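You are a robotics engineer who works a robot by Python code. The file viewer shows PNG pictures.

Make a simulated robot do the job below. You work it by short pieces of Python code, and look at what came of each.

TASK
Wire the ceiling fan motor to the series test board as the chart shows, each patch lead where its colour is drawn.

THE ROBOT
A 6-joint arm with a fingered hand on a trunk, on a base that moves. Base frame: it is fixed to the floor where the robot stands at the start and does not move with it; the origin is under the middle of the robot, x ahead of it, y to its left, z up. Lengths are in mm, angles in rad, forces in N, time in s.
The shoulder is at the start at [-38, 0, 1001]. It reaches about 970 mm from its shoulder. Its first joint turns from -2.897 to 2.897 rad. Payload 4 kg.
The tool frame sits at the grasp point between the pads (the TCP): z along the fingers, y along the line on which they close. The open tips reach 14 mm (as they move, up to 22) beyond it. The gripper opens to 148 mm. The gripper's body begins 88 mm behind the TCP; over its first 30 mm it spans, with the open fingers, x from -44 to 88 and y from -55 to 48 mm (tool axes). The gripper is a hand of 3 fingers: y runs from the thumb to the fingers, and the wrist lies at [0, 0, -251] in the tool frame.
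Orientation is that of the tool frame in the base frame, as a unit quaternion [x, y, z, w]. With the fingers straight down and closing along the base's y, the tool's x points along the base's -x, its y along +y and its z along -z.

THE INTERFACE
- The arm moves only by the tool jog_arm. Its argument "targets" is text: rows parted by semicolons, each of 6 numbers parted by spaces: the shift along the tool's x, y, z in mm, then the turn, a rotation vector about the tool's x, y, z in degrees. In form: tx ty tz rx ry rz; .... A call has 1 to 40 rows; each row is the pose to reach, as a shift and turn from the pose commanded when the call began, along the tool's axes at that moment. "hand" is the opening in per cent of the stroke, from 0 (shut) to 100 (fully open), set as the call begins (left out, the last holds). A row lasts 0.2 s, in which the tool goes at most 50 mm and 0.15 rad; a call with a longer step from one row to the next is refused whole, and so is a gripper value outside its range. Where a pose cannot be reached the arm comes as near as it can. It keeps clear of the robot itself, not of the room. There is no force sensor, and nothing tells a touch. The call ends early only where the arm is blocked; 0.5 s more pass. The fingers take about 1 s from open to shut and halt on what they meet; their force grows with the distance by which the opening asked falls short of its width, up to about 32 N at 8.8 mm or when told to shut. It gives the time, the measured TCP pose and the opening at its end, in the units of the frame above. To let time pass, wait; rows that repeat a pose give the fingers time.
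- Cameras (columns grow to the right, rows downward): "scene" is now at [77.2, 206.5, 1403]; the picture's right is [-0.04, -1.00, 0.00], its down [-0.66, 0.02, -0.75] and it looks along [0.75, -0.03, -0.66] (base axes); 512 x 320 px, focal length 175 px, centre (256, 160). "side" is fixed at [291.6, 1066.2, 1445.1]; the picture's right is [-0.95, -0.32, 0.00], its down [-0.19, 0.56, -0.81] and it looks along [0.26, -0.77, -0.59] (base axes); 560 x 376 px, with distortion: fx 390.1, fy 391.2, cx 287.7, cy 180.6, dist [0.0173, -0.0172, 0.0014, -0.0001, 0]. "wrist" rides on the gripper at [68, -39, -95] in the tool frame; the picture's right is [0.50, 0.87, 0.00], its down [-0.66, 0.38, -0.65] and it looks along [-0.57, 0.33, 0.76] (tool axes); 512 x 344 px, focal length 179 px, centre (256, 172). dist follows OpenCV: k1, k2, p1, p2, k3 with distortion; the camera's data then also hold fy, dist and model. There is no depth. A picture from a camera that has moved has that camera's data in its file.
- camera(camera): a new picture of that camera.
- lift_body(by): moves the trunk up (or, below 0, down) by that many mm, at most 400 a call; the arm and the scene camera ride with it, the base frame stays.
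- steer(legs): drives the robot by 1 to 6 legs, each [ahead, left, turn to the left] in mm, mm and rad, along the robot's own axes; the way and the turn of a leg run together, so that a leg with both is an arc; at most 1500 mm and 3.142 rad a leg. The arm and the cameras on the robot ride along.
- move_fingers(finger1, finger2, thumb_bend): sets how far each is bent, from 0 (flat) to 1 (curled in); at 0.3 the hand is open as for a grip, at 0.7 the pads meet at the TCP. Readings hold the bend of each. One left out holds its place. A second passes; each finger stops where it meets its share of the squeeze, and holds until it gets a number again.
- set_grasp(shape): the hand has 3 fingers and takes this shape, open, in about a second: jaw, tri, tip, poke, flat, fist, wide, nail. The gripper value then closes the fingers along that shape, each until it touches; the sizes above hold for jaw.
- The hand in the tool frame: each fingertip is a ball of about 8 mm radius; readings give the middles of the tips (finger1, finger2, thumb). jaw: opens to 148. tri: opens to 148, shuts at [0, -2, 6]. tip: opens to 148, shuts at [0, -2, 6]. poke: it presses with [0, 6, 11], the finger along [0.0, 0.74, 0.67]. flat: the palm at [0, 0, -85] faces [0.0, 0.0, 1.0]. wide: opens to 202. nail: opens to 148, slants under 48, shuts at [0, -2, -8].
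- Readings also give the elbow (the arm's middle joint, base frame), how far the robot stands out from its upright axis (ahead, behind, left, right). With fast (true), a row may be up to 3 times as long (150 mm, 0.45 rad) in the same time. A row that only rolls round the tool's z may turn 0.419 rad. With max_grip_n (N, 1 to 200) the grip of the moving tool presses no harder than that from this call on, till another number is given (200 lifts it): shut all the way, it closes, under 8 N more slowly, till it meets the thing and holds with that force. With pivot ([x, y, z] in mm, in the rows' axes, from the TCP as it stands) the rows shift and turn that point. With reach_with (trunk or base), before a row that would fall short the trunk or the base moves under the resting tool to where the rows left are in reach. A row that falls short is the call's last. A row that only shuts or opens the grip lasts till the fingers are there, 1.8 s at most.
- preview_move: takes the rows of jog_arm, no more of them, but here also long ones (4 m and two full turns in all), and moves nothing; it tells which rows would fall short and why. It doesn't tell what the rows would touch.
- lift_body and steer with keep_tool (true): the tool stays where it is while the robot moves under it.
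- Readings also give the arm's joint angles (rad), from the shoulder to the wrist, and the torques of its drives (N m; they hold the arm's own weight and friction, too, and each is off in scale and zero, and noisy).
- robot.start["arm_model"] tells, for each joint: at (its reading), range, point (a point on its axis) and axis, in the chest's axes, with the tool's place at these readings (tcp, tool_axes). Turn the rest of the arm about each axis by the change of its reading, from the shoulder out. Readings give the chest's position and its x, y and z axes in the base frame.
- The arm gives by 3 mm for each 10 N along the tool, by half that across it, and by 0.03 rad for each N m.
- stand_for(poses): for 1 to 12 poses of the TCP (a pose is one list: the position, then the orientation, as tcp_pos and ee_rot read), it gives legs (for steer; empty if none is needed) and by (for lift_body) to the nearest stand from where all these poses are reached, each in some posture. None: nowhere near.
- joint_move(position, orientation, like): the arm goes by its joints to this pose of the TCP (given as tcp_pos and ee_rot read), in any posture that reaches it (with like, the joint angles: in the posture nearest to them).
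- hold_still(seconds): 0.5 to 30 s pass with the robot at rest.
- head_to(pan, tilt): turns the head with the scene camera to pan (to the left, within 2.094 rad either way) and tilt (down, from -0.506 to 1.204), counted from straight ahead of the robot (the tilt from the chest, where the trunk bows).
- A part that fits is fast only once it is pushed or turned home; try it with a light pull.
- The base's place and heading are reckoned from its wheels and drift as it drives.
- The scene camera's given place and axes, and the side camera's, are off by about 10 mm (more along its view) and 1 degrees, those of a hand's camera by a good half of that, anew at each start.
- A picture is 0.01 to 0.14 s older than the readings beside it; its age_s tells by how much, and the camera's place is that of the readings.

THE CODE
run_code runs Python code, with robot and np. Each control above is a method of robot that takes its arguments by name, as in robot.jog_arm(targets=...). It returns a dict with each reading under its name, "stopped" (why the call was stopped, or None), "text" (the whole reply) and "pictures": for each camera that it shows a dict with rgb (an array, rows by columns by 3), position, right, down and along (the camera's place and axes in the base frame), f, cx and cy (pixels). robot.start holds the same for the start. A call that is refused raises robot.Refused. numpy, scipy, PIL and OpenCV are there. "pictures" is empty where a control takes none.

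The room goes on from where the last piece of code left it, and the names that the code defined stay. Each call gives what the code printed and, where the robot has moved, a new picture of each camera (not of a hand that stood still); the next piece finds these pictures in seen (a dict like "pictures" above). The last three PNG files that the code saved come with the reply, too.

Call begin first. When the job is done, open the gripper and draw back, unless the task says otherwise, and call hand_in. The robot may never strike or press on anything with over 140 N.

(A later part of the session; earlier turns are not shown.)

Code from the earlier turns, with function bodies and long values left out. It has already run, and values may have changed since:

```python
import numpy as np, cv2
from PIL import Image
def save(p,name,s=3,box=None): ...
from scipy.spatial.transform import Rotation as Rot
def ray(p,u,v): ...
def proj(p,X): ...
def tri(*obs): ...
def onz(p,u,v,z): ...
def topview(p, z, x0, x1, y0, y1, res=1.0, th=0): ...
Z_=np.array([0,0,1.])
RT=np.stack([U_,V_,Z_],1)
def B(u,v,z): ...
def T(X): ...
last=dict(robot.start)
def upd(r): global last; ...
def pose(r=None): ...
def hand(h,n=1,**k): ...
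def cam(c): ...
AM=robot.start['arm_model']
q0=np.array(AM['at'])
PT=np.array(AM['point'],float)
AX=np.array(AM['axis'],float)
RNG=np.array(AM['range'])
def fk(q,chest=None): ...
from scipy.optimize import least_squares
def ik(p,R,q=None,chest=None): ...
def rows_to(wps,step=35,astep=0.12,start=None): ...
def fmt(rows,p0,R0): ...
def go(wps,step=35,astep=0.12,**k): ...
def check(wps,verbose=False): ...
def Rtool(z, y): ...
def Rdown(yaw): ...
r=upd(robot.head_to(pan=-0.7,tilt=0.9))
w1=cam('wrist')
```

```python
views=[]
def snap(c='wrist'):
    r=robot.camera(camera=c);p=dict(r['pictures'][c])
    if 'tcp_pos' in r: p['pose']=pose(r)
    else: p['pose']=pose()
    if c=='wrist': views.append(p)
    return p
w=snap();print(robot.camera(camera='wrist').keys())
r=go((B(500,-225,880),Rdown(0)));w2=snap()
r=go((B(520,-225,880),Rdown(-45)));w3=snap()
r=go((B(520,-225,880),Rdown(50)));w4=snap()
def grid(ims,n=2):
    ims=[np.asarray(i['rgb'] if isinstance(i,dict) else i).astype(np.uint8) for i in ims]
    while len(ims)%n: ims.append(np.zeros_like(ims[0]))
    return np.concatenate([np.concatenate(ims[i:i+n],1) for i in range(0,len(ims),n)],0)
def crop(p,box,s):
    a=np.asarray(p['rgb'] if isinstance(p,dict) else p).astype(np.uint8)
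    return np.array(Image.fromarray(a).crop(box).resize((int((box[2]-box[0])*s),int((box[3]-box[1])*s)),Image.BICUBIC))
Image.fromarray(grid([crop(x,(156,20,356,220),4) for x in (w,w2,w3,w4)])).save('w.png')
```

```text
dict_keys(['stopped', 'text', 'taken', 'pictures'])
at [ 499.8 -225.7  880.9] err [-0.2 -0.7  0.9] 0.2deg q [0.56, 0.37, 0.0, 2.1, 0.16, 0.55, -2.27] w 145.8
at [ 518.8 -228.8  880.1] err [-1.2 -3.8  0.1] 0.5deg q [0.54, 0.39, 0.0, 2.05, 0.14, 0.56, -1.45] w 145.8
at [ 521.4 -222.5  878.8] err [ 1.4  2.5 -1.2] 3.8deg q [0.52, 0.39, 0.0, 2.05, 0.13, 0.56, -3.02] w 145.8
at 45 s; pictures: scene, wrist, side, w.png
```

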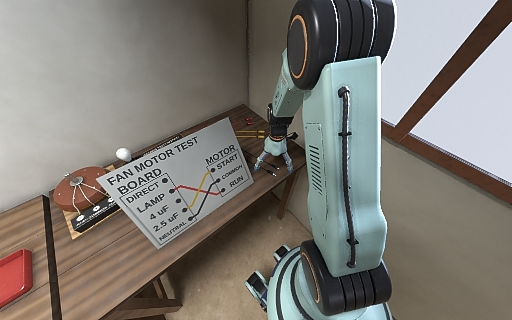

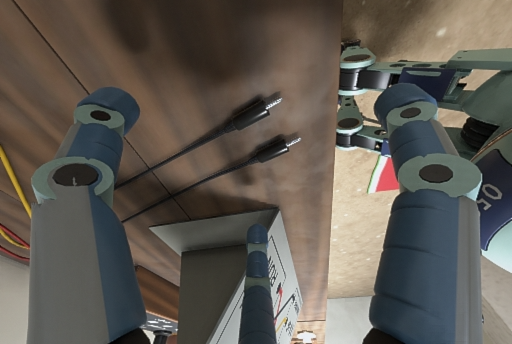

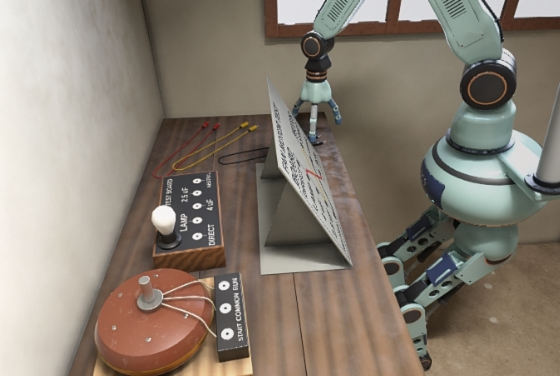

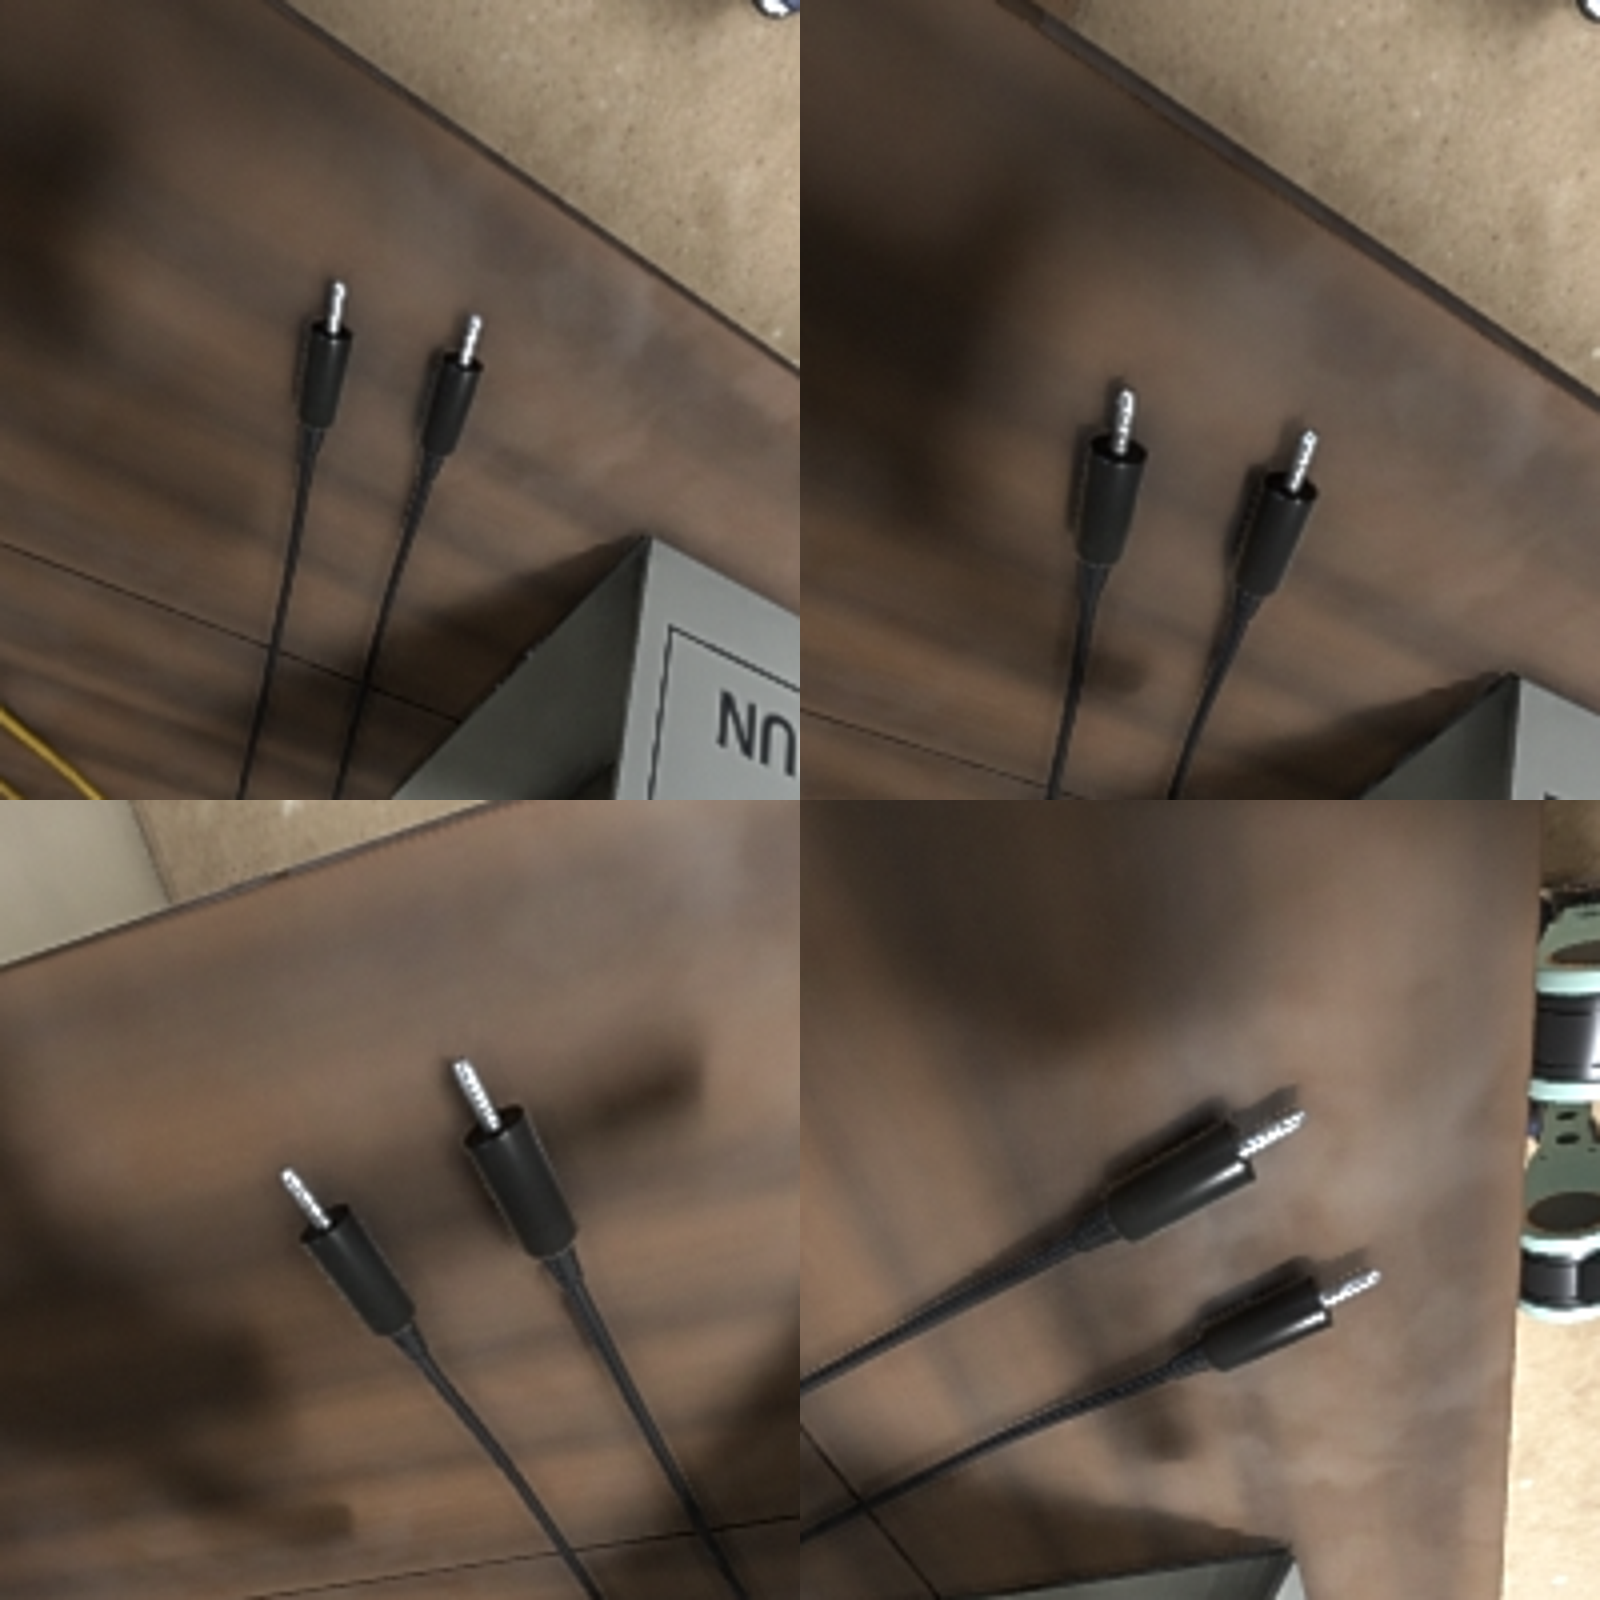

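```python
np.set_printoptions(precision=2,suppress=True)
for p in (w,w2,w3,w4):
    tp,tR=p['pose'];print(tR.T@(p['position']-tp),np.round(tR.T@p['right'],3).tolist(),np.round(tR.T@p['along'],3).tolist())
def px(i,x,y): return (156+(x-800*(i%2))/4,20+(y-800*(i//2))/4)
vs=(w,w2,w3,w4)
obs=dict(
 tipA=[(339,282),(1127,387),(285,1168),(1305,1115)],
 tipB=[(476,315),(1311,431),(459,1059),(1381,1275)],
 frontA=[(333,331),(1120,451),(324,1222),(1242,1150)],
 frontB=[(465,365),(1293,487),(493,1124),(1322,1299)],
 rearA=[(316,424),(1098,557),(392,1322),(1120,1216)],
 rearB=[(437,449),(1257,586),(553,1245),(1212,1351)])
for k,o in obs.items():
    X,res=tri(*[(vs[i],*px(i,*o[i])) for i in range(4)]);print(k,T(X),res)
```

```text
[ 68.41 -39.62 -93.51] [0.499, 0.866, 0.0] [-0.566, 0.326, 0.757]
[ 66.95 -37.13 -94.49] [0.5, 0.866, 0.001] [-0.566, 0.326, 0.757]
[ 68.68 -35.97 -94.56] [0.498, 0.867, -0.001] [-0.568, 0.327, 0.755]
[ 65.46 -37.31 -94.13] [0.503, 0.864, 0.001] [-0.564, 0.328, 0.758]
tipA [ 495.23 -244.79  831.31] [0.6, 0.3, 0.8, 0.8]
tipB [ 483.64 -206.12  832.1 ] [0.8, 0.6, 0.9, 0.9]
frontA [ 508.41 -240.45  832.08] [0.2, 1.0, 0.5, 1.3]
frontB [ 497.4  -201.53  831.37] [0.5, 1.0, 0.4, 1.6]
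rearA [ 536.39 -232.74  833.37] [0.5, 1.1, 0.3, 1.9]
rearB [ 525.42 -193.75  832.7 ] [0.5, 1.3, 1.0, 1.8]
at 45 s; pictures: none, as the robot has not moved
```

```python
r=go([(B(520,-225,960),Rdown(20)),(B(480,-200,1200),Rdown(0))])
def onv(p,u,v,vv):
    o,d=ray(p,u,v);o=T(o);d=T(d);return o+d*(vv-o[1])/d[1]
s=snap('side')
print('belly front',onv(s,422,172,0),'knee',onv(s,383,262,90), 'side cam',T(s['position']))
print(last['stands out'],T(np.r_[last['robot x, y, heading'][:2],0]))
save(s,'s.png',2.5)
```

```text
at [ 479.16 -197.47 1201.7 ] err [-0.84  2.53  1.7 ] 0.2deg q [0.6, -0.12, 0.0, 1.72, 0.09, 1.41, -2.18] w 145.8
belly front [244.45   0.   825.8 ] knee [345.5   90.   571.91] side cam [ 703.03  852.97 1445.1 ]
[392.0, 293.0, 355.0, 282.0] [173.8   -2.13   0.  ]
at 47 s; pictures: scene, wrist, side, s.png
```

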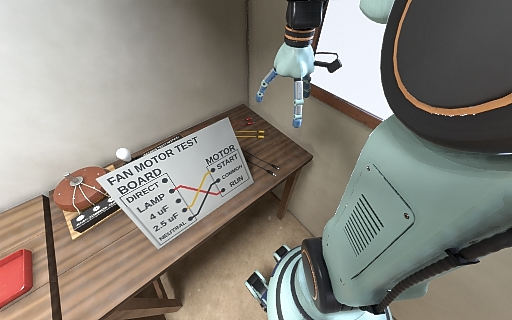

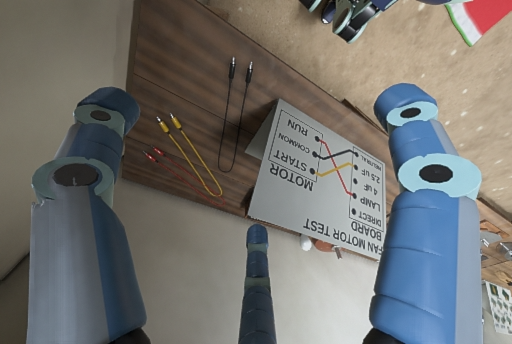

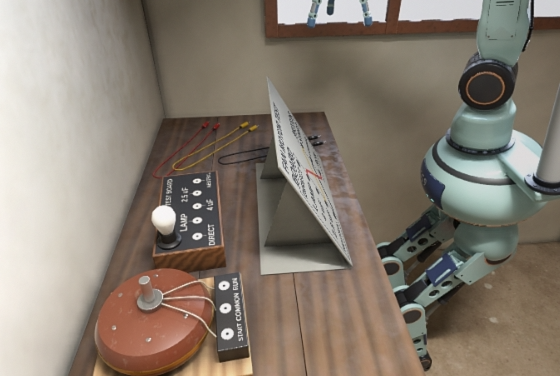

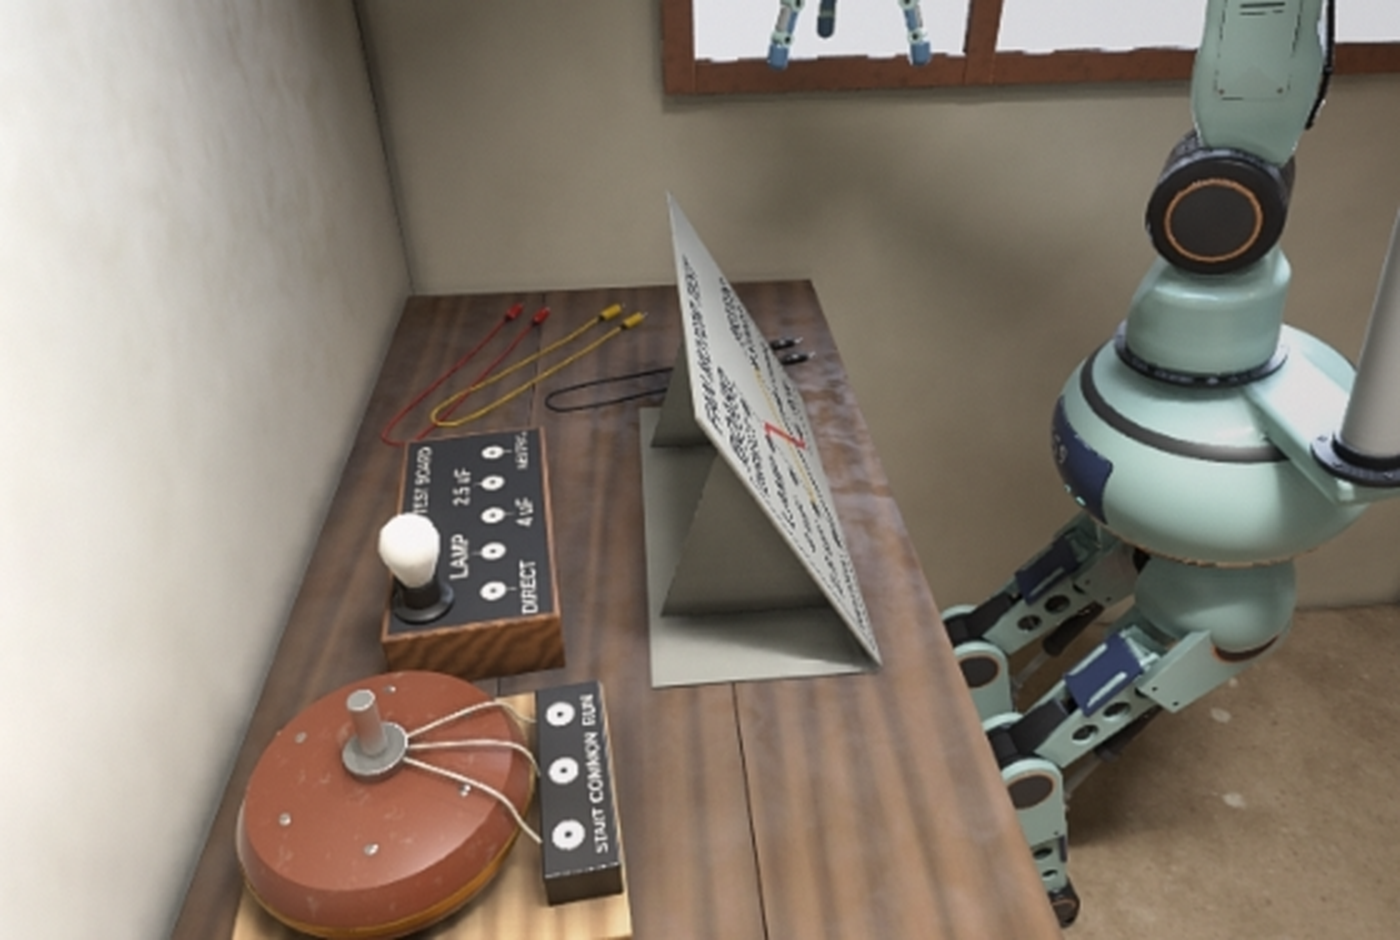

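```python
r=upd(robot.steer(legs=[[135,0,0]]));print(T(np.r_[last['robot x, y, heading'][:2],0]),last['robot x, y, heading'],T(last['tcp_pos']))
check([(B(840,-50,1200),Rdown(0)),(B(840,60,1150),Rdown(0)),(B(840,60,900),Rdown(0))],True)
check([(B(770,480,900),Rdown(0))])
check([(B(770,430,900),Rdown(0))])
check([(B(860,-330,840),Rdown(0))])
```

```text
[313.06  -5.73   0.  ] [287.9, 123.1, 0.413] [ 620.41 -198.35 1199.6 ]
[ 664.33 -168.68 1199.68] [0.46, -0.06, 0.0, 1.64, 0.07, 1.42, -2.04] 0.0 elbow [ 354.77  -11.96 1465.77] wrist [ 664.66 -168.8  1450.35]
[ 708.25 -139.01 1199.76] [0.34, 0.02, 0.0, 1.54, 0.05, 1.44, -1.92] 0.0 elbow [ 381.94  -20.1  1459.1 ] wrist [ 708.48 -139.11 1450.43]
[ 752.16 -109.34 1199.84] [0.24, 0.11, 0.0, 1.41, 0.04, 1.47, -1.82] 0.0 elbow [ 415.25  -24.21 1448.02] wrist [ 752.31 -109.42 1450.51]
[ 796.08  -79.67 1199.92] [0.15, 0.22, 0.0, 1.25, 0.02, 1.52, -1.73] 0.0 elbow [ 453.52  -23.95 1431.06] wrist [ 796.13  -79.73 1450.59]
[ 840.  -50. 1200.] [0.08, 0.35, 0.0, 1.04, 0.01, 1.59, -1.66] 0.0 elbow [ 496.59  -19.44 1405.49] wrist [ 839.95  -50.03 1450.67]
[ 840.    -13.33 1183.33] [0.01, 0.34, 0.0, 1.11, 0.0, 1.54, -1.59] 0.0 elbow [ 493.3    -7.24 1408.12] wrist [ 839.95  -13.37 1434.  ]
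[ 840.     23.33 1166.67] [-0.07, 0.34, 0.0, 1.16, -0.01, 1.49, -1.52] 0.0 elbow [ 492.91    4.47 1408.29] wrist [ 839.95   23.3  1417.34]
[ 840.   60. 1150.] [-0.14, 0.35, 0.0, 1.19, -0.02, 1.45, -1.44] 0.0 elbow [ 495.07   16.38 1406.27] wrist [ 839.95   59.97 1400.67]
[ 840.   60. 1100.] [-0.14, 0.36, 0.0, 1.32, -0.02, 1.31, -1.44] 0.0 elbow [ 499.07   16.6  1403.47] wrist [ 839.95   59.97 1350.67]
[ 840.   60. 1050.] [-0.13, 0.39, 0.0, 1.41, -0.02, 1.18, -1.44] 0.0 elbow [ 508.47   17.55 1396.54] wrist [ 839.95   59.97 1300.67]
[ 840.   60. 1000.] [-0.13, 0.44, 0.0, 1.49, -0.02, 1.06, -1.44] 0.0 elbow [ 522.15   19.07 1385.59] wrist [ 839.95   59.97 1250.67]
[840.  60. 950.] [-0.13, 0.5, 0.0, 1.54, -0.02, 0.95, -1.44] 0.0 elbow [ 539.09   21.01 1370.48] wrist [ 839.95   59.97 1200.67]
[840.  60. 900.] [-0.13, 0.57, 0.0, 1.57, -0.03, 0.85, -1.44] 0.0 elbow [ 558.19   23.23 1350.99] wrist [ 839.95   59.97 1150.67]
worst 0.0 [-0.13, 0.57, 0.0, 1.57, -0.03, 0.85, -1.44] elbow [ 558.19   23.23 1350.99] wrist [ 839.95   59.97 1150.67]
worst 0.0 [-0.81, 0.98, 0.0, 0.83, -0.12, 1.22, -0.74] elbow [ 539.32  233.76 1234.68] wrist [ 769.96  479.98 1150.67]
worst 0.0 [-0.75, 0.85, 0.0, 1.09, -0.12, 1.09, -0.78] elbow [ 539.26  202.98 1277.64] wrist [ 769.96  429.98 1150.67]
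worst 0.0 [0.51, 0.95, 0.0, 1.03, 0.09, 1.02, -2.13] elbow [ 591.15 -165.81 1237.82] wrist [ 859.94 -330.04 1090.67]
at 49 s; pictures: scene, wrist, side
```

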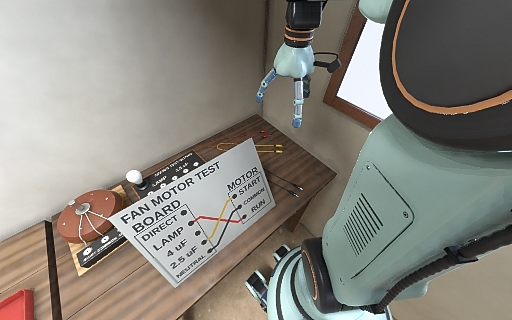

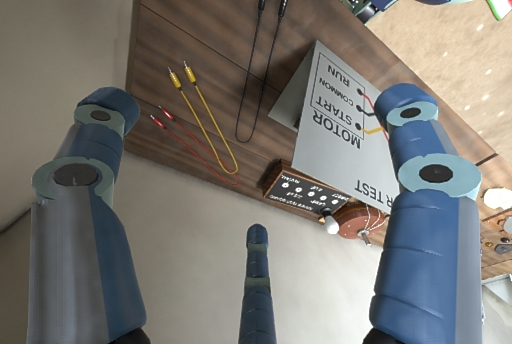

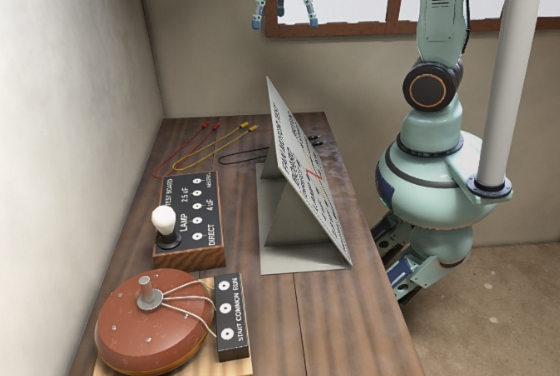

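```python
upd(robot.head_to(pan=-0.2,tilt=0.7))
def tilt(R,axis,deg): return Rot.from_rotvec(RT@np.array(axis,float)*np.radians(deg)).as_matrix()@R
cal=[]
def csnap():
    p=snap();p['q']=np.array(last['joint angles']);p['chest']=(np.array(last['chest position']),np.array(last['chest axes']).T);cal.append(p);return p
go([(B(830,-50,1200),Rdown(0)),(B(830,60,1150),Rdown(0)),(B(830,60,1000),Rdown(0))]);csnap()
go((B(840,70,935),Rdown(0)));csnap()
go((B(840,70,935),Rdown(60)));csnap()
go((B(850,80,935),Rdown(-60)));csnap()
go((B(850,80,935),Rdown(-140)));csnap()
go((B(850,80,935),Rdown(-220)));csnap()
Image.fromarray(grid(cal,3)).save('w.png')
```

```text
at [ 831.97   61.13 1002.6 ] err [1.97 1.13 2.6 ] 0.2deg q [-0.13, 0.42, 0.0, 1.52, -0.02, 1.05, -1.44] w 145.8
at [841.16  70.59 935.4 ] err [1.16 0.59 0.4 ] 0.5deg q [-0.15, 0.52, 0.0, 1.55, -0.03, 0.92, -1.43] w 145.8
at [837.97  67.64 931.  ] err [-2.03 -2.36 -4.  ] 0.2deg q [-0.14, 0.52, 0.0, 1.56, -0.03, 0.91, -2.47] w 145.8
at [848.04  80.55 936.7 ] err [-1.96  0.55  1.7 ] 0.1deg q [-0.16, 0.55, 0.0, 1.5, -0.03, 0.94, -0.35] w 145.8
at [850.25  82.29 933.6 ] err [ 0.25  2.29 -1.4 ] 0.4deg q [-0.16, 0.56, 0.0, 1.49, -0.02, 0.95, 1.03] w 145.8
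at [849.31  79.21 935.4 ] err [-0.69 -0.79  0.4 ] 0.1deg q [-0.16, 0.55, 0.0, 1.5, -0.03, 0.94, 2.44] w 145.8
at 67 s; pictures: scene, wrist, side, w.png
```

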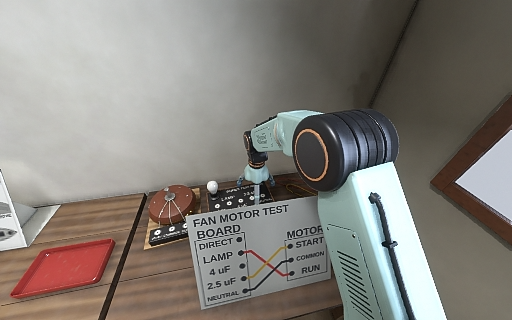

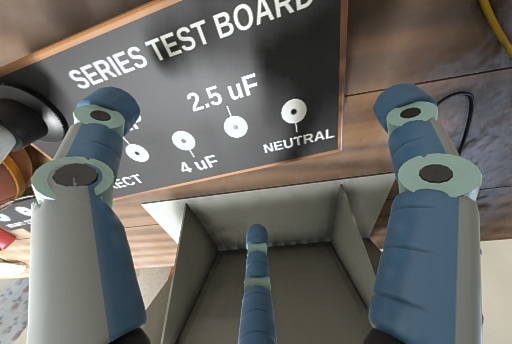

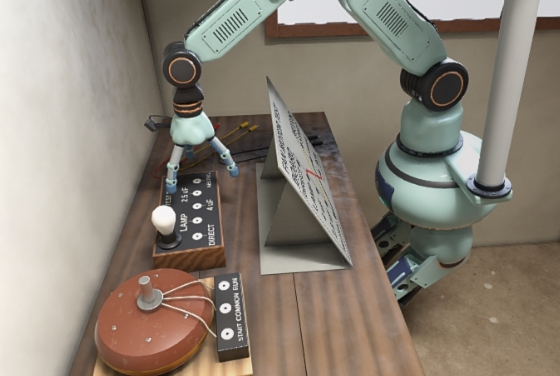

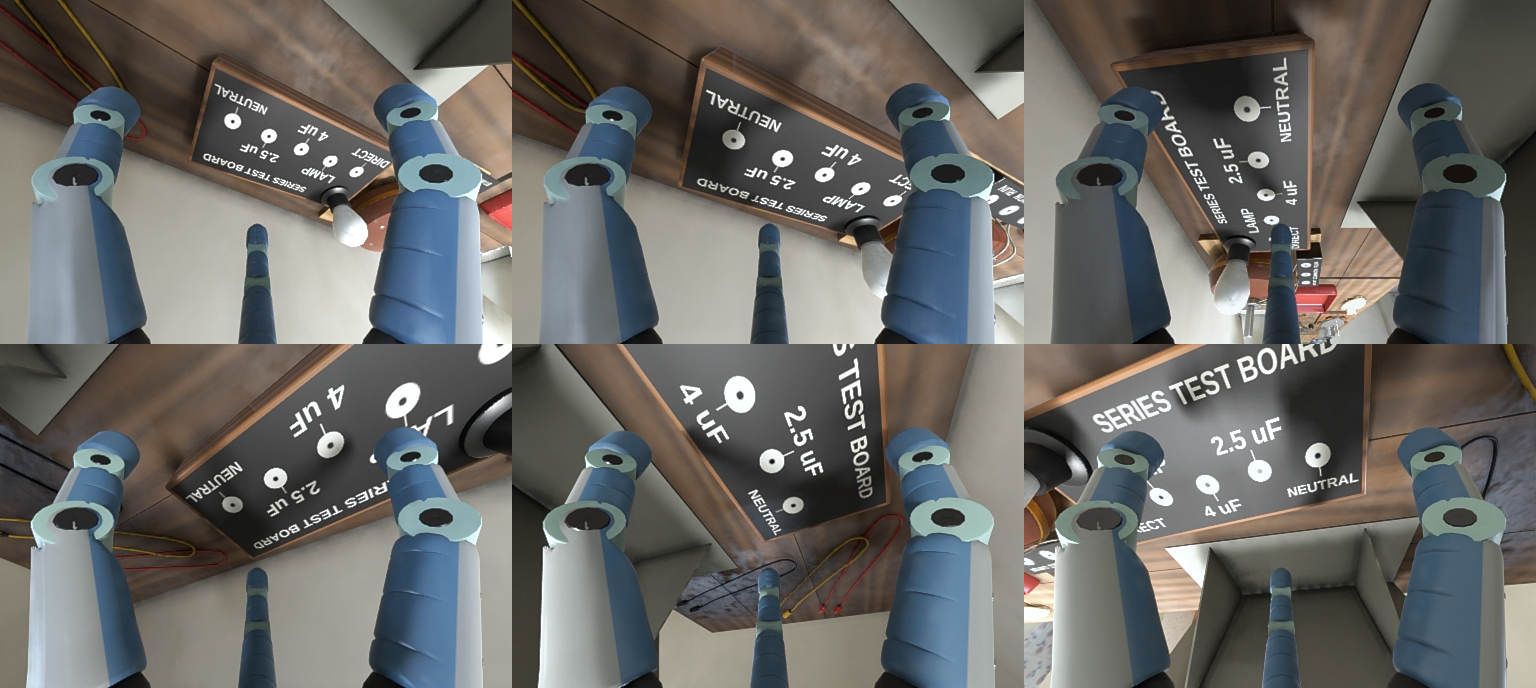

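```python
cmd=[*pose()];nk=[1];log=[]
def go(wps,step=35,astep=0.12,gain=True,quiet=False,**k):
    if isinstance(wps,tuple): wps=[wps]
    rows=rows_to(wps,step,astep,start=tuple(cmd))
    while rows:
        r=upd(robot.jog_arm(targets=fmt(rows[:40],*cmd),**k));tgt=rows[:40][-1];rows=rows[40:]
        cmd[0],cmd[1]=tgt[0].copy(),tgt[1].copy()
        p1,R1=pose()
        if r['stopped'] or np.linalg.norm(p1-tgt[0])>12 or Rot.from_matrix(R1@tgt[1].T).magnitude()>0.06:
            print('SHORT',r['text']);cmd[0],cmd[1]=p1,R1;nk[0]=1
            raise RuntimeError('move fell short')
    e=p1-cmd[0];er=Rot.from_matrix(R1@cmd[1].T).as_rotvec()
    log.append((cmd[0].copy(),e,er))
    if not quiet: print('cmd',T(cmd[0]),'read-cmd',T(e),np.degrees(T(er)),'q',np.round(last['joint angles'],2).tolist(),'w',last['grip_width'])
    if gain:
        nk[0]=min(nk[0]+1,8);cmd[0]=cmd[0]+e/nk[0];cmd[1]=Rot.from_rotvec(er/nk[0]).as_matrix()@cmd[1]
    return r
def snap(c='wrist'):
    p=dict(robot.camera(camera=c)['pictures'][c]);p['pose']=pose();p['cmd']=(cmd[0].copy(),cmd[1].copy());p['tips']=np.array(last['fingertips'])
    return p
go((B(850,80,950),Rdown(-110)))
go((B(850,80,950),Rdown(0)))
go((B(850,90,960),tilt(Rdown(0),[0,1,0],25)));csnap()
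go((B(850,90,960),tilt(Rdown(0),[1,0,0],25)));csnap()
go((B(850,90,960),tilt(Rdown(0),[1,0,0],-25)));csnap()
go([(B(830,100,1060),Rdown(0)),(B(800,200,1060),Rdown(0))]);csnap()
go([(B(800,440,1060),Rdown(0))]);csnap()
go([(B(770,450,960),Rdown(0))]);csnap()
Image.fromarray(grid(cal[6:],3)).save('w.png')
```

```text
cmd [850.  80. 950.] read-cmd [ 1.27 -1.78  0.  ] [-0.08 -0.41  0.17] q [-0.16, 0.53, 0.0, 1.48, -0.04, 0.97, 0.52] w 145.8
cmd [850.  80. 950.] read-cmd [ 1.46  0.11 -0.5 ] [-0.22  0.05  0.04] q [-0.16, 0.54, 0.0, 1.48, -0.04, 0.98, -1.4] w 145.8
cmd [850.  90. 960.] read-cmd [ 1.33  1.02 -1.5 ] [-0.23 -0.26  0.08] q [-0.16, 0.87, 0.0, 0.86, 0.03, 1.68, -1.43] w 145.8
cmd [850.  90. 960.] read-cmd [-0.43  0.28  1.1 ] [0.09 0.13 0.2 ] q [0.01, 0.54, 0.0, 1.51, 0.52, 1.02, -1.89] w 145.8
cmd [850.  90. 960.] read-cmd [ 0.59 -0.62  1.7 ] [ 0.11  0.14 -0.  ] q [-0.36, 0.63, 0.0, 1.35, -0.49, 1.22, -1.0] w 145.8
cmd [ 800.  200. 1060.] read-cmd [ 0.96 -1.49  2.9 ] [-0.36 -0.04 -0.07] q [-0.41, 0.38, 0.0, 1.42, -0.07, 1.2, -1.15] w 145.8
cmd [ 800.  440. 1060.] read-cmd [ 1.01 -2.07  2.4 ] [-0.22  0.05 -0.19] q [-0.76, 0.89, 0.0, 0.54, -0.11, 1.6, -0.83] w 145.8
cmd [770. 450. 960.] read-cmd [ 0.02  1.42 -1.1 ] [-0.34  0.07 -0.07] q [-0.78, 0.84, 0.0, 0.93, -0.12, 1.26, -0.76] w 145.8
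at 84 s; pictures: scene, wrist, side, w.png
```

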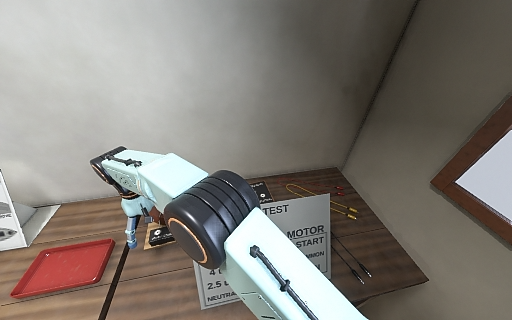

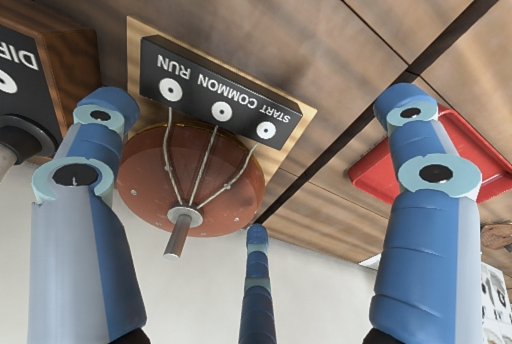

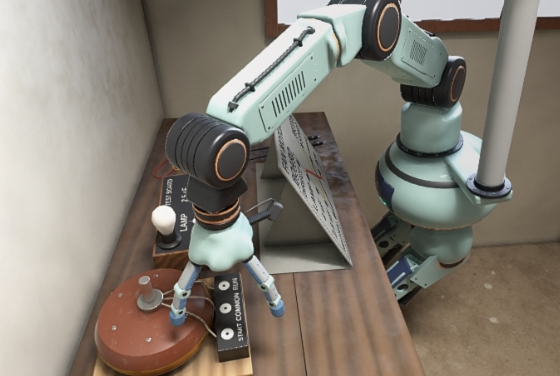

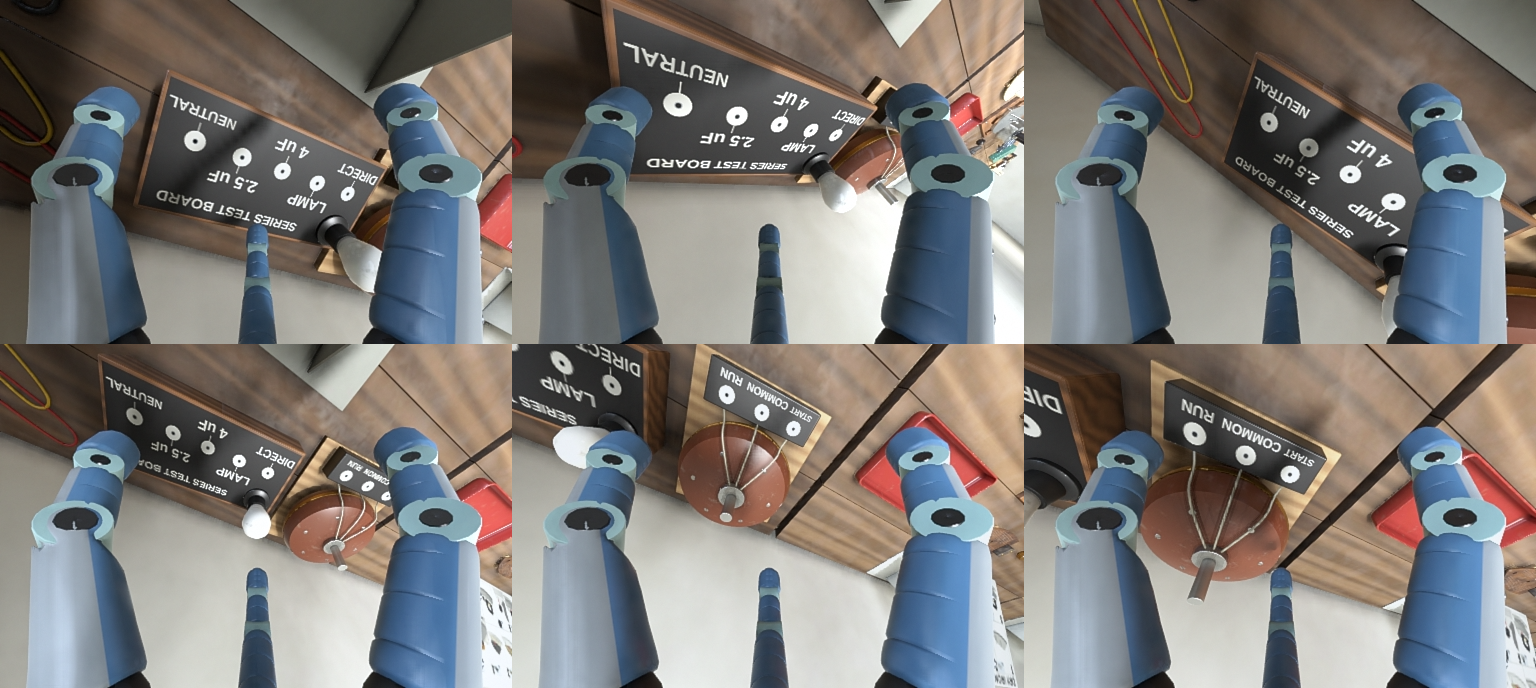

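```python
go([(B(765,455,935),Rdown(60))]);csnap()
go([(B(760,455,935),Rdown(-50))]);csnap()
go([(B(780,455,1060),Rdown(0))])
SOCK=dict(DIRECT=(832,254,880),LAMP=(836,205,880),uf4=(841,156,880),uf25=(845,107,880),NEUTRAL=(850,59,880),START=(766,479,878),COMMON=(770,429,877),RUN=(774,381,876))
SOCK={k:B(*v) for k,v in SOCK.items()}
def rings(p):
    a=np.asarray(p['rgb']).astype(np.float32).min(2);s=4
    A=cv2.resize(a,None,fx=s,fy=s,interpolation=cv2.INTER_CUBIC)
    m=(A>145).astype(np.uint8);m=cv2.morphologyEx(m,cv2.MORPH_OPEN,np.ones((3,3)))
    cs,_=cv2.findContours(m,cv2.RETR_EXTERNAL,cv2.CHAIN_APPROX_NONE);out=[]
    cs,_=cv2.findContours(m,cv2.RETR_LIST,cv2.CHAIN_APPROX_NONE)
    for c in cs:
        ar=cv2.contourArea(c)
        if ar<60*s*s or ar>1500*s*s: continue
        f=np.zeros_like(m);cv2.drawContours(f,[c],-1,1,-1)
        f=cv2.morphologyEx(f,cv2.MORPH_OPEN,cv2.getStructuringElement(cv2.MORPH_ELLIPSE,(15,15)))
        cc,_=cv2.findContours(f,cv2.RETR_EXTERNAL,cv2.CHAIN_APPROX_NONE)
        if len(cc)!=1 or len(cc[0])<20: continue
        e=cv2.fitEllipse(cc[0]);ea=np.pi*e[1][0]*e[1][1]/4
        if abs(cv2.contourArea(cc[0])/ea-1)<0.012 and ea>0.85*ar: out.append((cc[0][:,0,:]+0.5)/s)
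    return out
def ringcentre(p,c,z):
    Q=np.array([onz(p,u,v,z) for u,v in c[::3]])[:,:2]
    A=np.c_[2*Q,np.ones(len(Q))];x=np.linalg.lstsq(A,(Q**2).sum(1),rcond=None)[0];rad=np.sqrt(x[2]+x[0]**2+x[1]**2)
    return np.r_[x[:2],z],rad,np.std(np.linalg.norm(Q-x[:2],axis=1))
OBS=[]
for i,p in enumerate(cal):
    for c in rings(p):
        X,rad,sd=ringcentre(p,c,878)
        k=min(SOCK,key=lambda k:np.linalg.norm(SOCK[k]-X))
        if np.linalg.norm(SOCK[k]-X)<22 and 8<rad<13 and sd<0.6:
            OBS.append((i,k,proj(p,X)));print(i,k,T(X),'%.1f %.2f'%(rad,sd))
```

```text
cmd [765. 455. 935.] read-cmd [ 0.94  1.98 -1.2 ] [0.11 0.04 0.21] q [-0.79, 0.86, 0.0, 0.98, -0.12, 1.2, -1.8] w 145.8
cmd [760. 455. 935.] read-cmd [ 0.4  -0.57 -1.  ] [-0.02  0.16 -0.22] q [-0.79, 0.85, 0.0, 1.0, -0.12, 1.18, 0.13] w 145.8
cmd [ 780.  455. 1060.] read-cmd [-0.36  0.76 -1.1 ] [ 0.16  0.2  -0.07] q [-0.79, 0.86, 0.0, 0.62, -0.11, 1.56, -0.79] w 145.8
0 DIRECT [846.59 256.55 878.  ] 11.0 0.17
0 LAMP [851.95 204.31 878.  ] 11.0 0.26
0 uf4 [856.85 152.28 878.  ] 10.9 0.21
0 uf25 [862.31 100.08 878.  ] 10.9 0.16
0 NEUTRAL [867.51  48.09 878.  ] 10.8 0.13
1 COMMON [780.58 416.75 878.  ] 11.1 0.50
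1 DIRECT [848.99 262.3  878.  ] 11.2 0.21
1 LAMP [854.53 208.38 878.  ] 11.3 0.25
1 uf4 [859.61 154.86 878.  ] 11.1 0.18
1 uf25 [864.82 101.05 878.  ] 11.1 0.16
2 LAMP [848.29 209.27 878.  ] 11.1 0.31
2 uf4 [853.79 156.69 878.  ] 10.5 0.34
2 uf25 [858.73 102.56 878.  ] 10.6 0.15
3 LAMP [853.28 201.66 878.  ] 11.1 0.13
4 uf25 [857.44  91.94 878.  ] 10.9 0.14
4 uf4 [852.02 145.66 878.  ] 11.1 0.14
5 LAMP [844.62 203.92 878.  ] 11.5 0.18
5 uf4 [849.84 150.76 878.  ] 11.5 0.17
5 uf25 [855.15  97.32 878.  ] 11.3 0.17
5 NEUTRAL [860.4   44.24 878.  ] 10.7 0.16
6 DIRECT [847.94 257.   878.  ] 10.9 0.18
6 LAMP [853.01 204.16 878.  ] 11.0 0.21
6 uf4 [857.9  151.55 878.  ] 10.9 0.14
6 uf25 [863.11  99.13 878.  ] 10.7 0.14
6 NEUTRAL [867.99  46.57 878.  ] 10.6 0.14
7 DIRECT [846.96 257.16 878.  ] 11.3 0.27
7 LAMP [852.28 204.09 878.  ] 11.2 0.25
7 uf4 [857.21 151.3  878.  ] 11.0 0.16
7 uf25 [862.48  98.36 878.  ] 10.9 0.14
8 LAMP [851.57 203.81 878.  ] 10.8 0.15
8 uf4 [856.64 151.58 878.  ] 10.7 0.12
8 NEUTRAL [866.75  46.96 878.  ] 10.0 0.19
9 COMMON [780.73 417.6  878.  ] 10.7 0.31
9 RUN [785.58 368.12 878.  ] 10.7 0.36
9 DIRECT [848.39 249.17 878.  ] 10.7 0.26
9 LAMP [853.57 197.53 878.  ] 10.7 0.20
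9 uf4 [858.44 146.22 878.  ] 9.9 0.24
10 START [778.05 469.02 878.  ] 10.6 0.21
10 COMMON [782.81 419.   878.  ] 10.4 0.15
10 RUN [787.52 369.6  878.  ] 10.4 0.18
11 START [778.84 470.69 878.  ] 10.2 0.14
11 COMMON [783.43 420.95 878.  ] 9.9 0.09
11 RUN [788.34 371.67 878.  ] 9.9 0.11
12 START [780.4  468.54 878.  ] 10.1 0.11
13 RUN [788.34 373.28 878.  ] 10.0 0.15
13 START [778.99 471.58 878.  ] 10.1 0.09
at 92 s; pictures: scene, wrist, side
```

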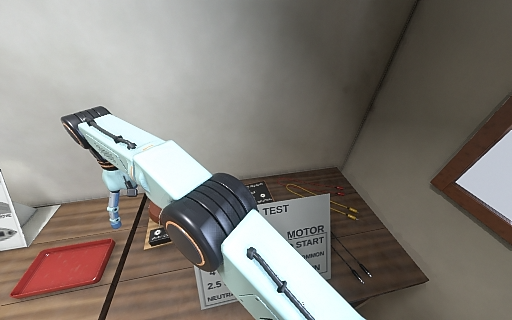

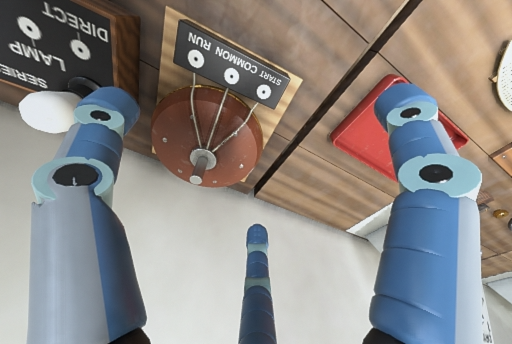

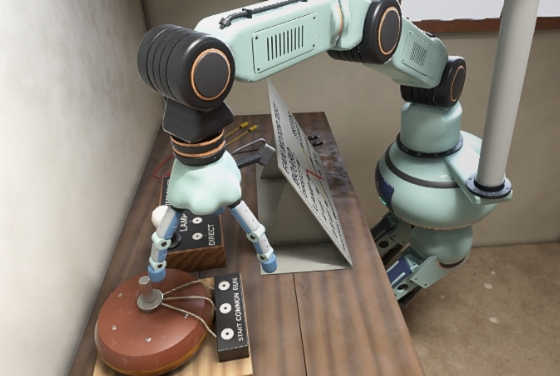

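```python
def corr(p,x):
    Rc=np.stack([p['right'],p['down'],p['along']],1);q=dict(p)
    q['position']=p['position']+Rc@x[:3];R2=Rc@Rot.from_rotvec(x[3:6]).as_matrix()
    q['right'],q['down'],q['along']=R2.T;q['f']=p['f']*(1+x[6]);return q
keys=list(SOCK)
OBS2=[o for o in OBS if not (o[0]==1 and o[1]=='COMMON')]
def res(x):
    X=x[7:].reshape(-1,3);cs=[corr(p,x[:7]) for p in cal]
    return np.r_[np.concatenate([proj(cs[i],X[keys.index(k)])-uv for i,k,uv in OBS2]),x[6]*100]
s=least_squares(res,np.r_[np.zeros(7),np.concatenate([SOCK[k] for k in keys])],x_scale=np.r_[1,1,1,.01,.01,.01,.01,np.ones(24)])
print('rms px',np.sqrt(np.mean(s.fun**2)),s.x[:3],np.degrees(s.x[3:6]),s.x[6]*100)
for k,X in zip(keys,s.x[7:].reshape(-1,3)): print(k,T(X))
rr=s.fun[:-1].reshape(-1,2)
for i in range(len(cal)):
    m=[j for j,o in enumerate(OBS2) if o[0]==i];p=cal[i];tp,tR=p['pose'];fp,fR,_=fk(p['q'],p['chest'])
    print(i,rr[m].mean(0),'cam in read',tR.T@(p['position']-tp),'in fk',fR.T@(p['position']-fp), 'in cmd',p['cmd'][1].T@(p['position']-p['cmd'][0]) if 'cmd' in p else '')
XC=s.x[:7].copy();SOCK={k:X for k,X in zip(keys,s.x[7:].reshape(-1,3))}
```

```text
rms px 0.3978507926896834 [ 0.96 -5.17  5.34] [-0.32 -0.57  0.38] 0.2135127144473326
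DIRECT [846.13 245.41 881.25]
LAMP [850.33 195.65 880.78]
uf4 [854.45 145.89 881.09]
uf25 [858.83  95.95 880.82]
NEUTRAL [863.78  46.2  880.46]
START [780.94 470.6  868.51]
COMMON [785.19 420.33 867.79]
RUN [789.51 370.28 868.19]
0 [ 0.  -0.2] cam in read [ 66.67 -37.89 -92.39] in fk [ 66.1  -36.43 -93.77] in cmd 
1 [ 0.23 -0.76] cam in read [ 66.73 -39.58 -94.74] in fk [ 66.08 -37.09 -95.31] in cmd 
2 [-0.7   0.06] cam in read [ 66.81 -37.31 -94.9 ] in fk [ 65.11 -37.81 -94.49] in cmd 
3 [0.37 0.5 ] cam in read [ 68.38 -37.78 -93.53] in fk [ 69.07 -37.08 -94.86] in cmd 
4 [ 0.57 -0.32] cam in read [ 67.8  -38.93 -95.24] in fk [ 69.32 -40.03 -95.59] in cmd 
5 [-0.06  0.51] cam in read [ 68.36 -39.99 -94.45] in fk [ 67.42 -41.02 -93.77] in cmd 
6 [-0.03 -0.29] cam in read [ 66.41 -38.12 -95.41] in fk [ 65.71 -36.08 -94.81] in cmd [ 65.37 -37.02 -94.71]
7 [-0.26  0.58] cam in read [ 66.94 -38.87 -92.34] in fk [ 67.13 -37.86 -92.26] in cmd [ 66.95 -38.53 -93.18]
8 [0.16 0.23] cam in read [ 66.27 -37.31 -93.63] in fk [ 65.83 -36.92 -94.72] in cmd [ 65.58 -38.59 -94.76]
9 [ 0.09 -0.19] cam in read [ 66.47 -38.06 -92.51] in fk [ 66.3  -36.57 -93.37] in cmd [ 65.74 -38.77 -95.16]
10 [0.37 0.7 ] cam in read [ 68.71 -38.44 -95.69] in fk [ 67.55 -38.91 -96.83] in cmd [ 67.86 -39.73 -97.97]
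11 [-0.47 -0.36] cam in read [ 65.95 -36.71 -94.4 ] in fk [ 67.43 -37.43 -93.87] in cmd [ 65.87 -34.9  -93.7 ]
12 [0.24 0.12] cam in read [ 66.82 -39.57 -93.85] in fk [ 66.4  -39.9  -93.17] in cmd [ 64.89 -39.75 -92.67]
13 [-0.02 -0.18] cam in read [ 68.21 -37.01 -94.51] in fk [ 68.47 -38.1  -92.97] in cmd [ 67.59 -36.63 -93.8 ]
at 92 s; pictures: none, as the robot has not moved
```

```python
go([(B(800,200,1150),Rdown(0)),(B(780,-200,1180),Rdown(-20)),(B(600,-240,1150),Rdown(-50)),(B(540,-240,1000),Rdown(-74))],hand=10)
CAMP=np.mean([p['pose'][1].T@(p['position']-p['pose'][0]) for p in cal],0)
CAMR=Rot.from_matrix([p['pose'][1].T@np.stack([p['right'],p['down'],p['along']],1) for p in cal]).mean().as_matrix()
def toolcam(p,x=None):
    q=dict(p);q['position']=CAMP;q['right'],q['down'],q['along']=CAMR.T
    return corr(q,XC if x is None else x)
def drawball(im,c,X,r,box,s,col):
    d=X-c['position'];D=np.linalg.norm(d);d/=D;e1=np.cross(d,[0.1,0.3,1]);e1/=np.linalg.norm(e1);e2=np.cross(d,e1)
    pts=[(proj(c,X+r*(np.cos(a)*e1+np.sin(a)*e2))-box[:2])*s for a in np.linspace(0,2*np.pi,40)]
    cv2.polylines(im,[np.round(np.array(pts)*16).astype(np.int32)],True,col,1,cv2.LINE_AA,4)
p=snap();box=(196,110,316,230);im=crop(p,box,8)
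tips10=np.array([[12.8,7.4,6],[-12.8,7.4,6],[0,-14.8,6]])
for X in tips10:
    drawball(im,toolcam(p),X,8,box,8,(255,0,0));drawball(im,toolcam(p,np.zeros(7)),X,8,box,8,(0,255,0))
Image.fromarray(im).save('w.png');print(last['fingertips'],toolcam(p)['position'])
```

```text
cmd [ 540. -240. 1000.] read-cmd [ 1.03  3.32 -3.7 ] [ 0.17  0.15 -0.25] q [0.78, -0.0, 0.0, 2.25, 0.16, 0.8, -1.17] w 15.0
[[12.7, 7.4, 5.7], [-12.8, 7.1, 5.4], [0.2, -15.6, 6.5]] [ 68.02 -37.62 -86.69]
at 99 s; pictures: scene, wrist, side, w.png
```

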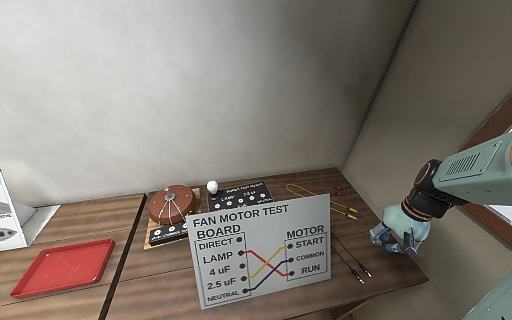

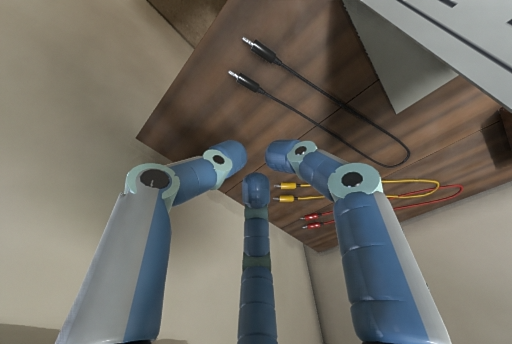

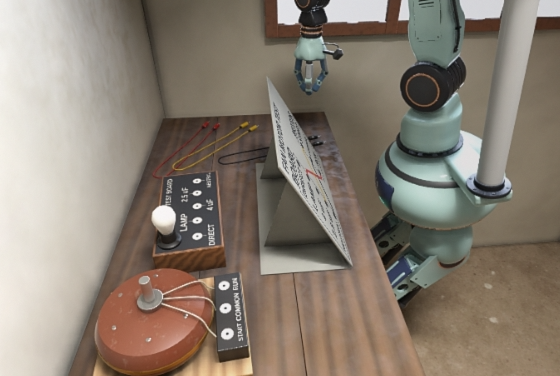

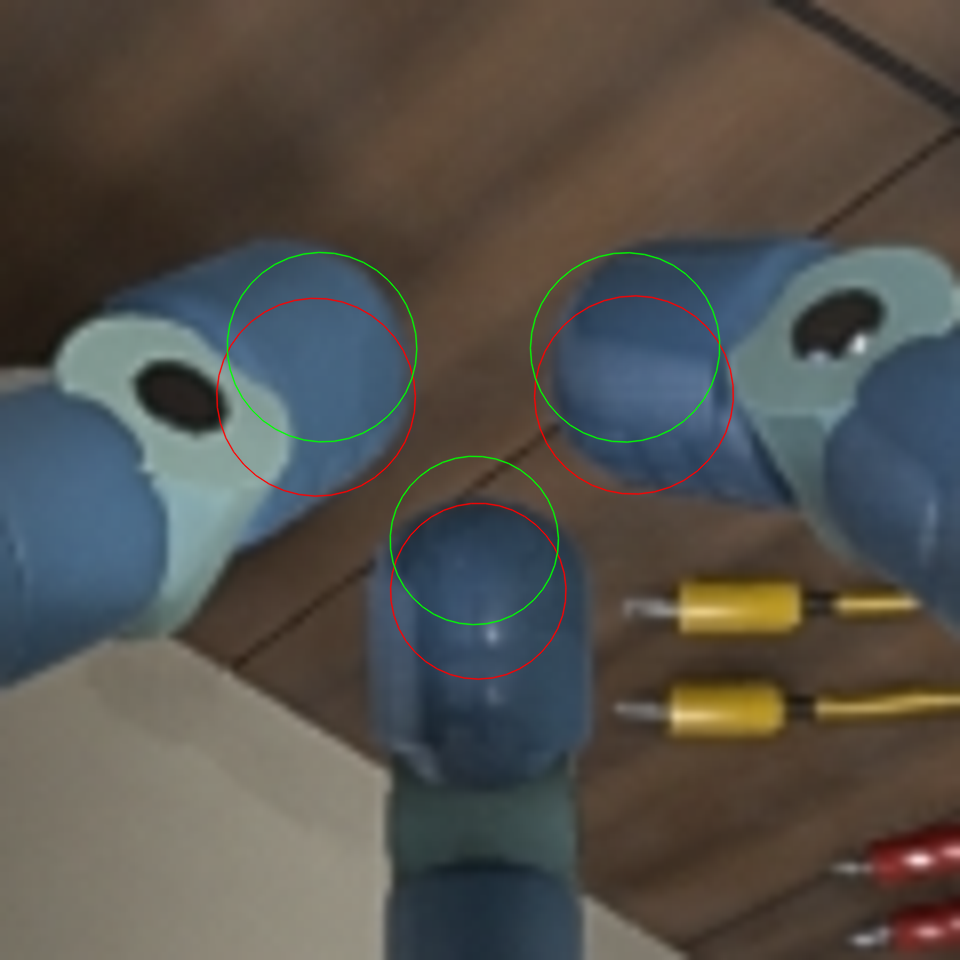

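```python
for k,o in obs.items():
    X,rs=tri(*[(corr(vs[i],XC),*px(i,*o[i])) for i in range(4)]);print(k,T(X),rs)
def Rpick(a,tau,A='thumb'):
    # a: plug direction (table coords, horizontal); finger A rides on top/front
    a=np.array([a[0],a[1],0.]);a/=np.linalg.norm(a);t=np.radians(tau)
    R=Rtool(a*np.sin(t)-Z_*np.cos(t),-(a*np.cos(t)+Z_*np.sin(t)))
    ang={'thumb':0,'finger1':-120,'finger2':120}[A]
    return R@Rot.from_euler('z',ang,degrees=True).as_matrix()
def wc(): return corr(snap(),XC)
aA=np.array([-0.962,-0.272])
check([(B(540,-240,900),Rdown(-74)),(B(540,-236,870),Rpick(aA,40)),(B(530,-236,832),Rpick(aA,40))],True)
go((B(540,-245,890),Rdown(-74)),hand=25);pa=wc()
go((B(550,-238,870),Rpick(aA,40)));pb=wc()
Image.fromarray(grid([crop(x,(156,20,356,220),4) for x in (pa,pb)])).save('w.png')
```

```text
tipA [ 495.44 -244.75  825.09] [0.9, 0.3, 0.6, 0.7]
tipB [ 484.36 -206.2   825.8 ] [1.0, 0.5, 0.7, 0.7]
frontA [ 508.57 -240.6   825.91] [0.5, 0.9, 0.3, 1.1]
frontB [ 498.08 -201.8   825.16] [0.9, 0.8, 0.1, 1.4]
rearA [ 536.46 -233.25  827.33] [0.9, 0.9, 0.2, 1.7]
rearB [ 526.02 -194.38  826.57] [0.8, 1.2, 0.6, 1.6]
[ 540.51 -238.34  948.15] [0.77, 0.1, 0.0, 2.3, 0.18, 0.64, -1.2] 0.0 elbow [ 392.36  -55.22 1454.15] wrist [ 540.8  -238.68 1198.83]
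[ 540. -240.  900.] [0.76, 0.22, 0.0, 2.33, 0.23, 0.49, -1.24] 0.0 elbow [ 421.5   -84.32 1438.12] wrist [ 539.96 -239.96 1150.68]
[ 540.  -239.   892.5] [0.65, 0.27, 0.0, 2.26, -0.08, 0.59, -0.87] 0.0 elbow [ 444.77  -87.6  1426.85] wrist [ 581.84 -227.06 1139.38]
[ 540. -238.  885.] [0.56, 0.36, 0.0, 2.18, -0.27, 0.73, -0.63] 0.0 elbow [ 473.38  -92.22 1409.86] wrist [ 622.45 -214.56 1120.57]
[ 540.  -237.   877.5] [0.48, 0.45, 0.0, 2.09, -0.38, 0.88, -0.48] 0.0 elbow [ 505.02  -96.5  1386.81] wrist [ 660.57 -202.8  1094.61]
[ 540. -236.  870.] [0.42, 0.56, 0.0, 1.99, -0.44, 1.04, -0.38] 0.0 elbow [ 537.19  -99.76 1357.74] wrist [ 695.04 -192.12 1062.05]
[ 530. -236.  832.] [0.42, 0.64, 0.0, 2.01, -0.47, 0.95, -0.33] 0.0 elbow [ 554.17 -110.1  1335.54] wrist [ 685.04 -192.12 1024.05]
worst 0.0 [0.42, 0.64, 0.0, 2.01, -0.47, 0.95, -0.33] elbow [ 554.17 -110.1  1335.54] wrist [ 685.04 -192.12 1024.05]
cmd [ 540. -245.  890.] read-cmd [-1.91 -1.87  0.4 ] [ 0.16 -0.01 -0.1 ] q [0.77, 0.25, 0.0, 2.32, 0.24, 0.47, -1.27] w 37.5
cmd [ 550. -238.  870.] read-cmd [-0.73  2.11  0.2 ] [ 0.07  0.1  -0.15] q [0.41, 0.58, 0.0, 1.96, -0.43, 1.06, -0.39] w 37.3
at 101 s; pictures: scene, wrist, side, w.png
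```

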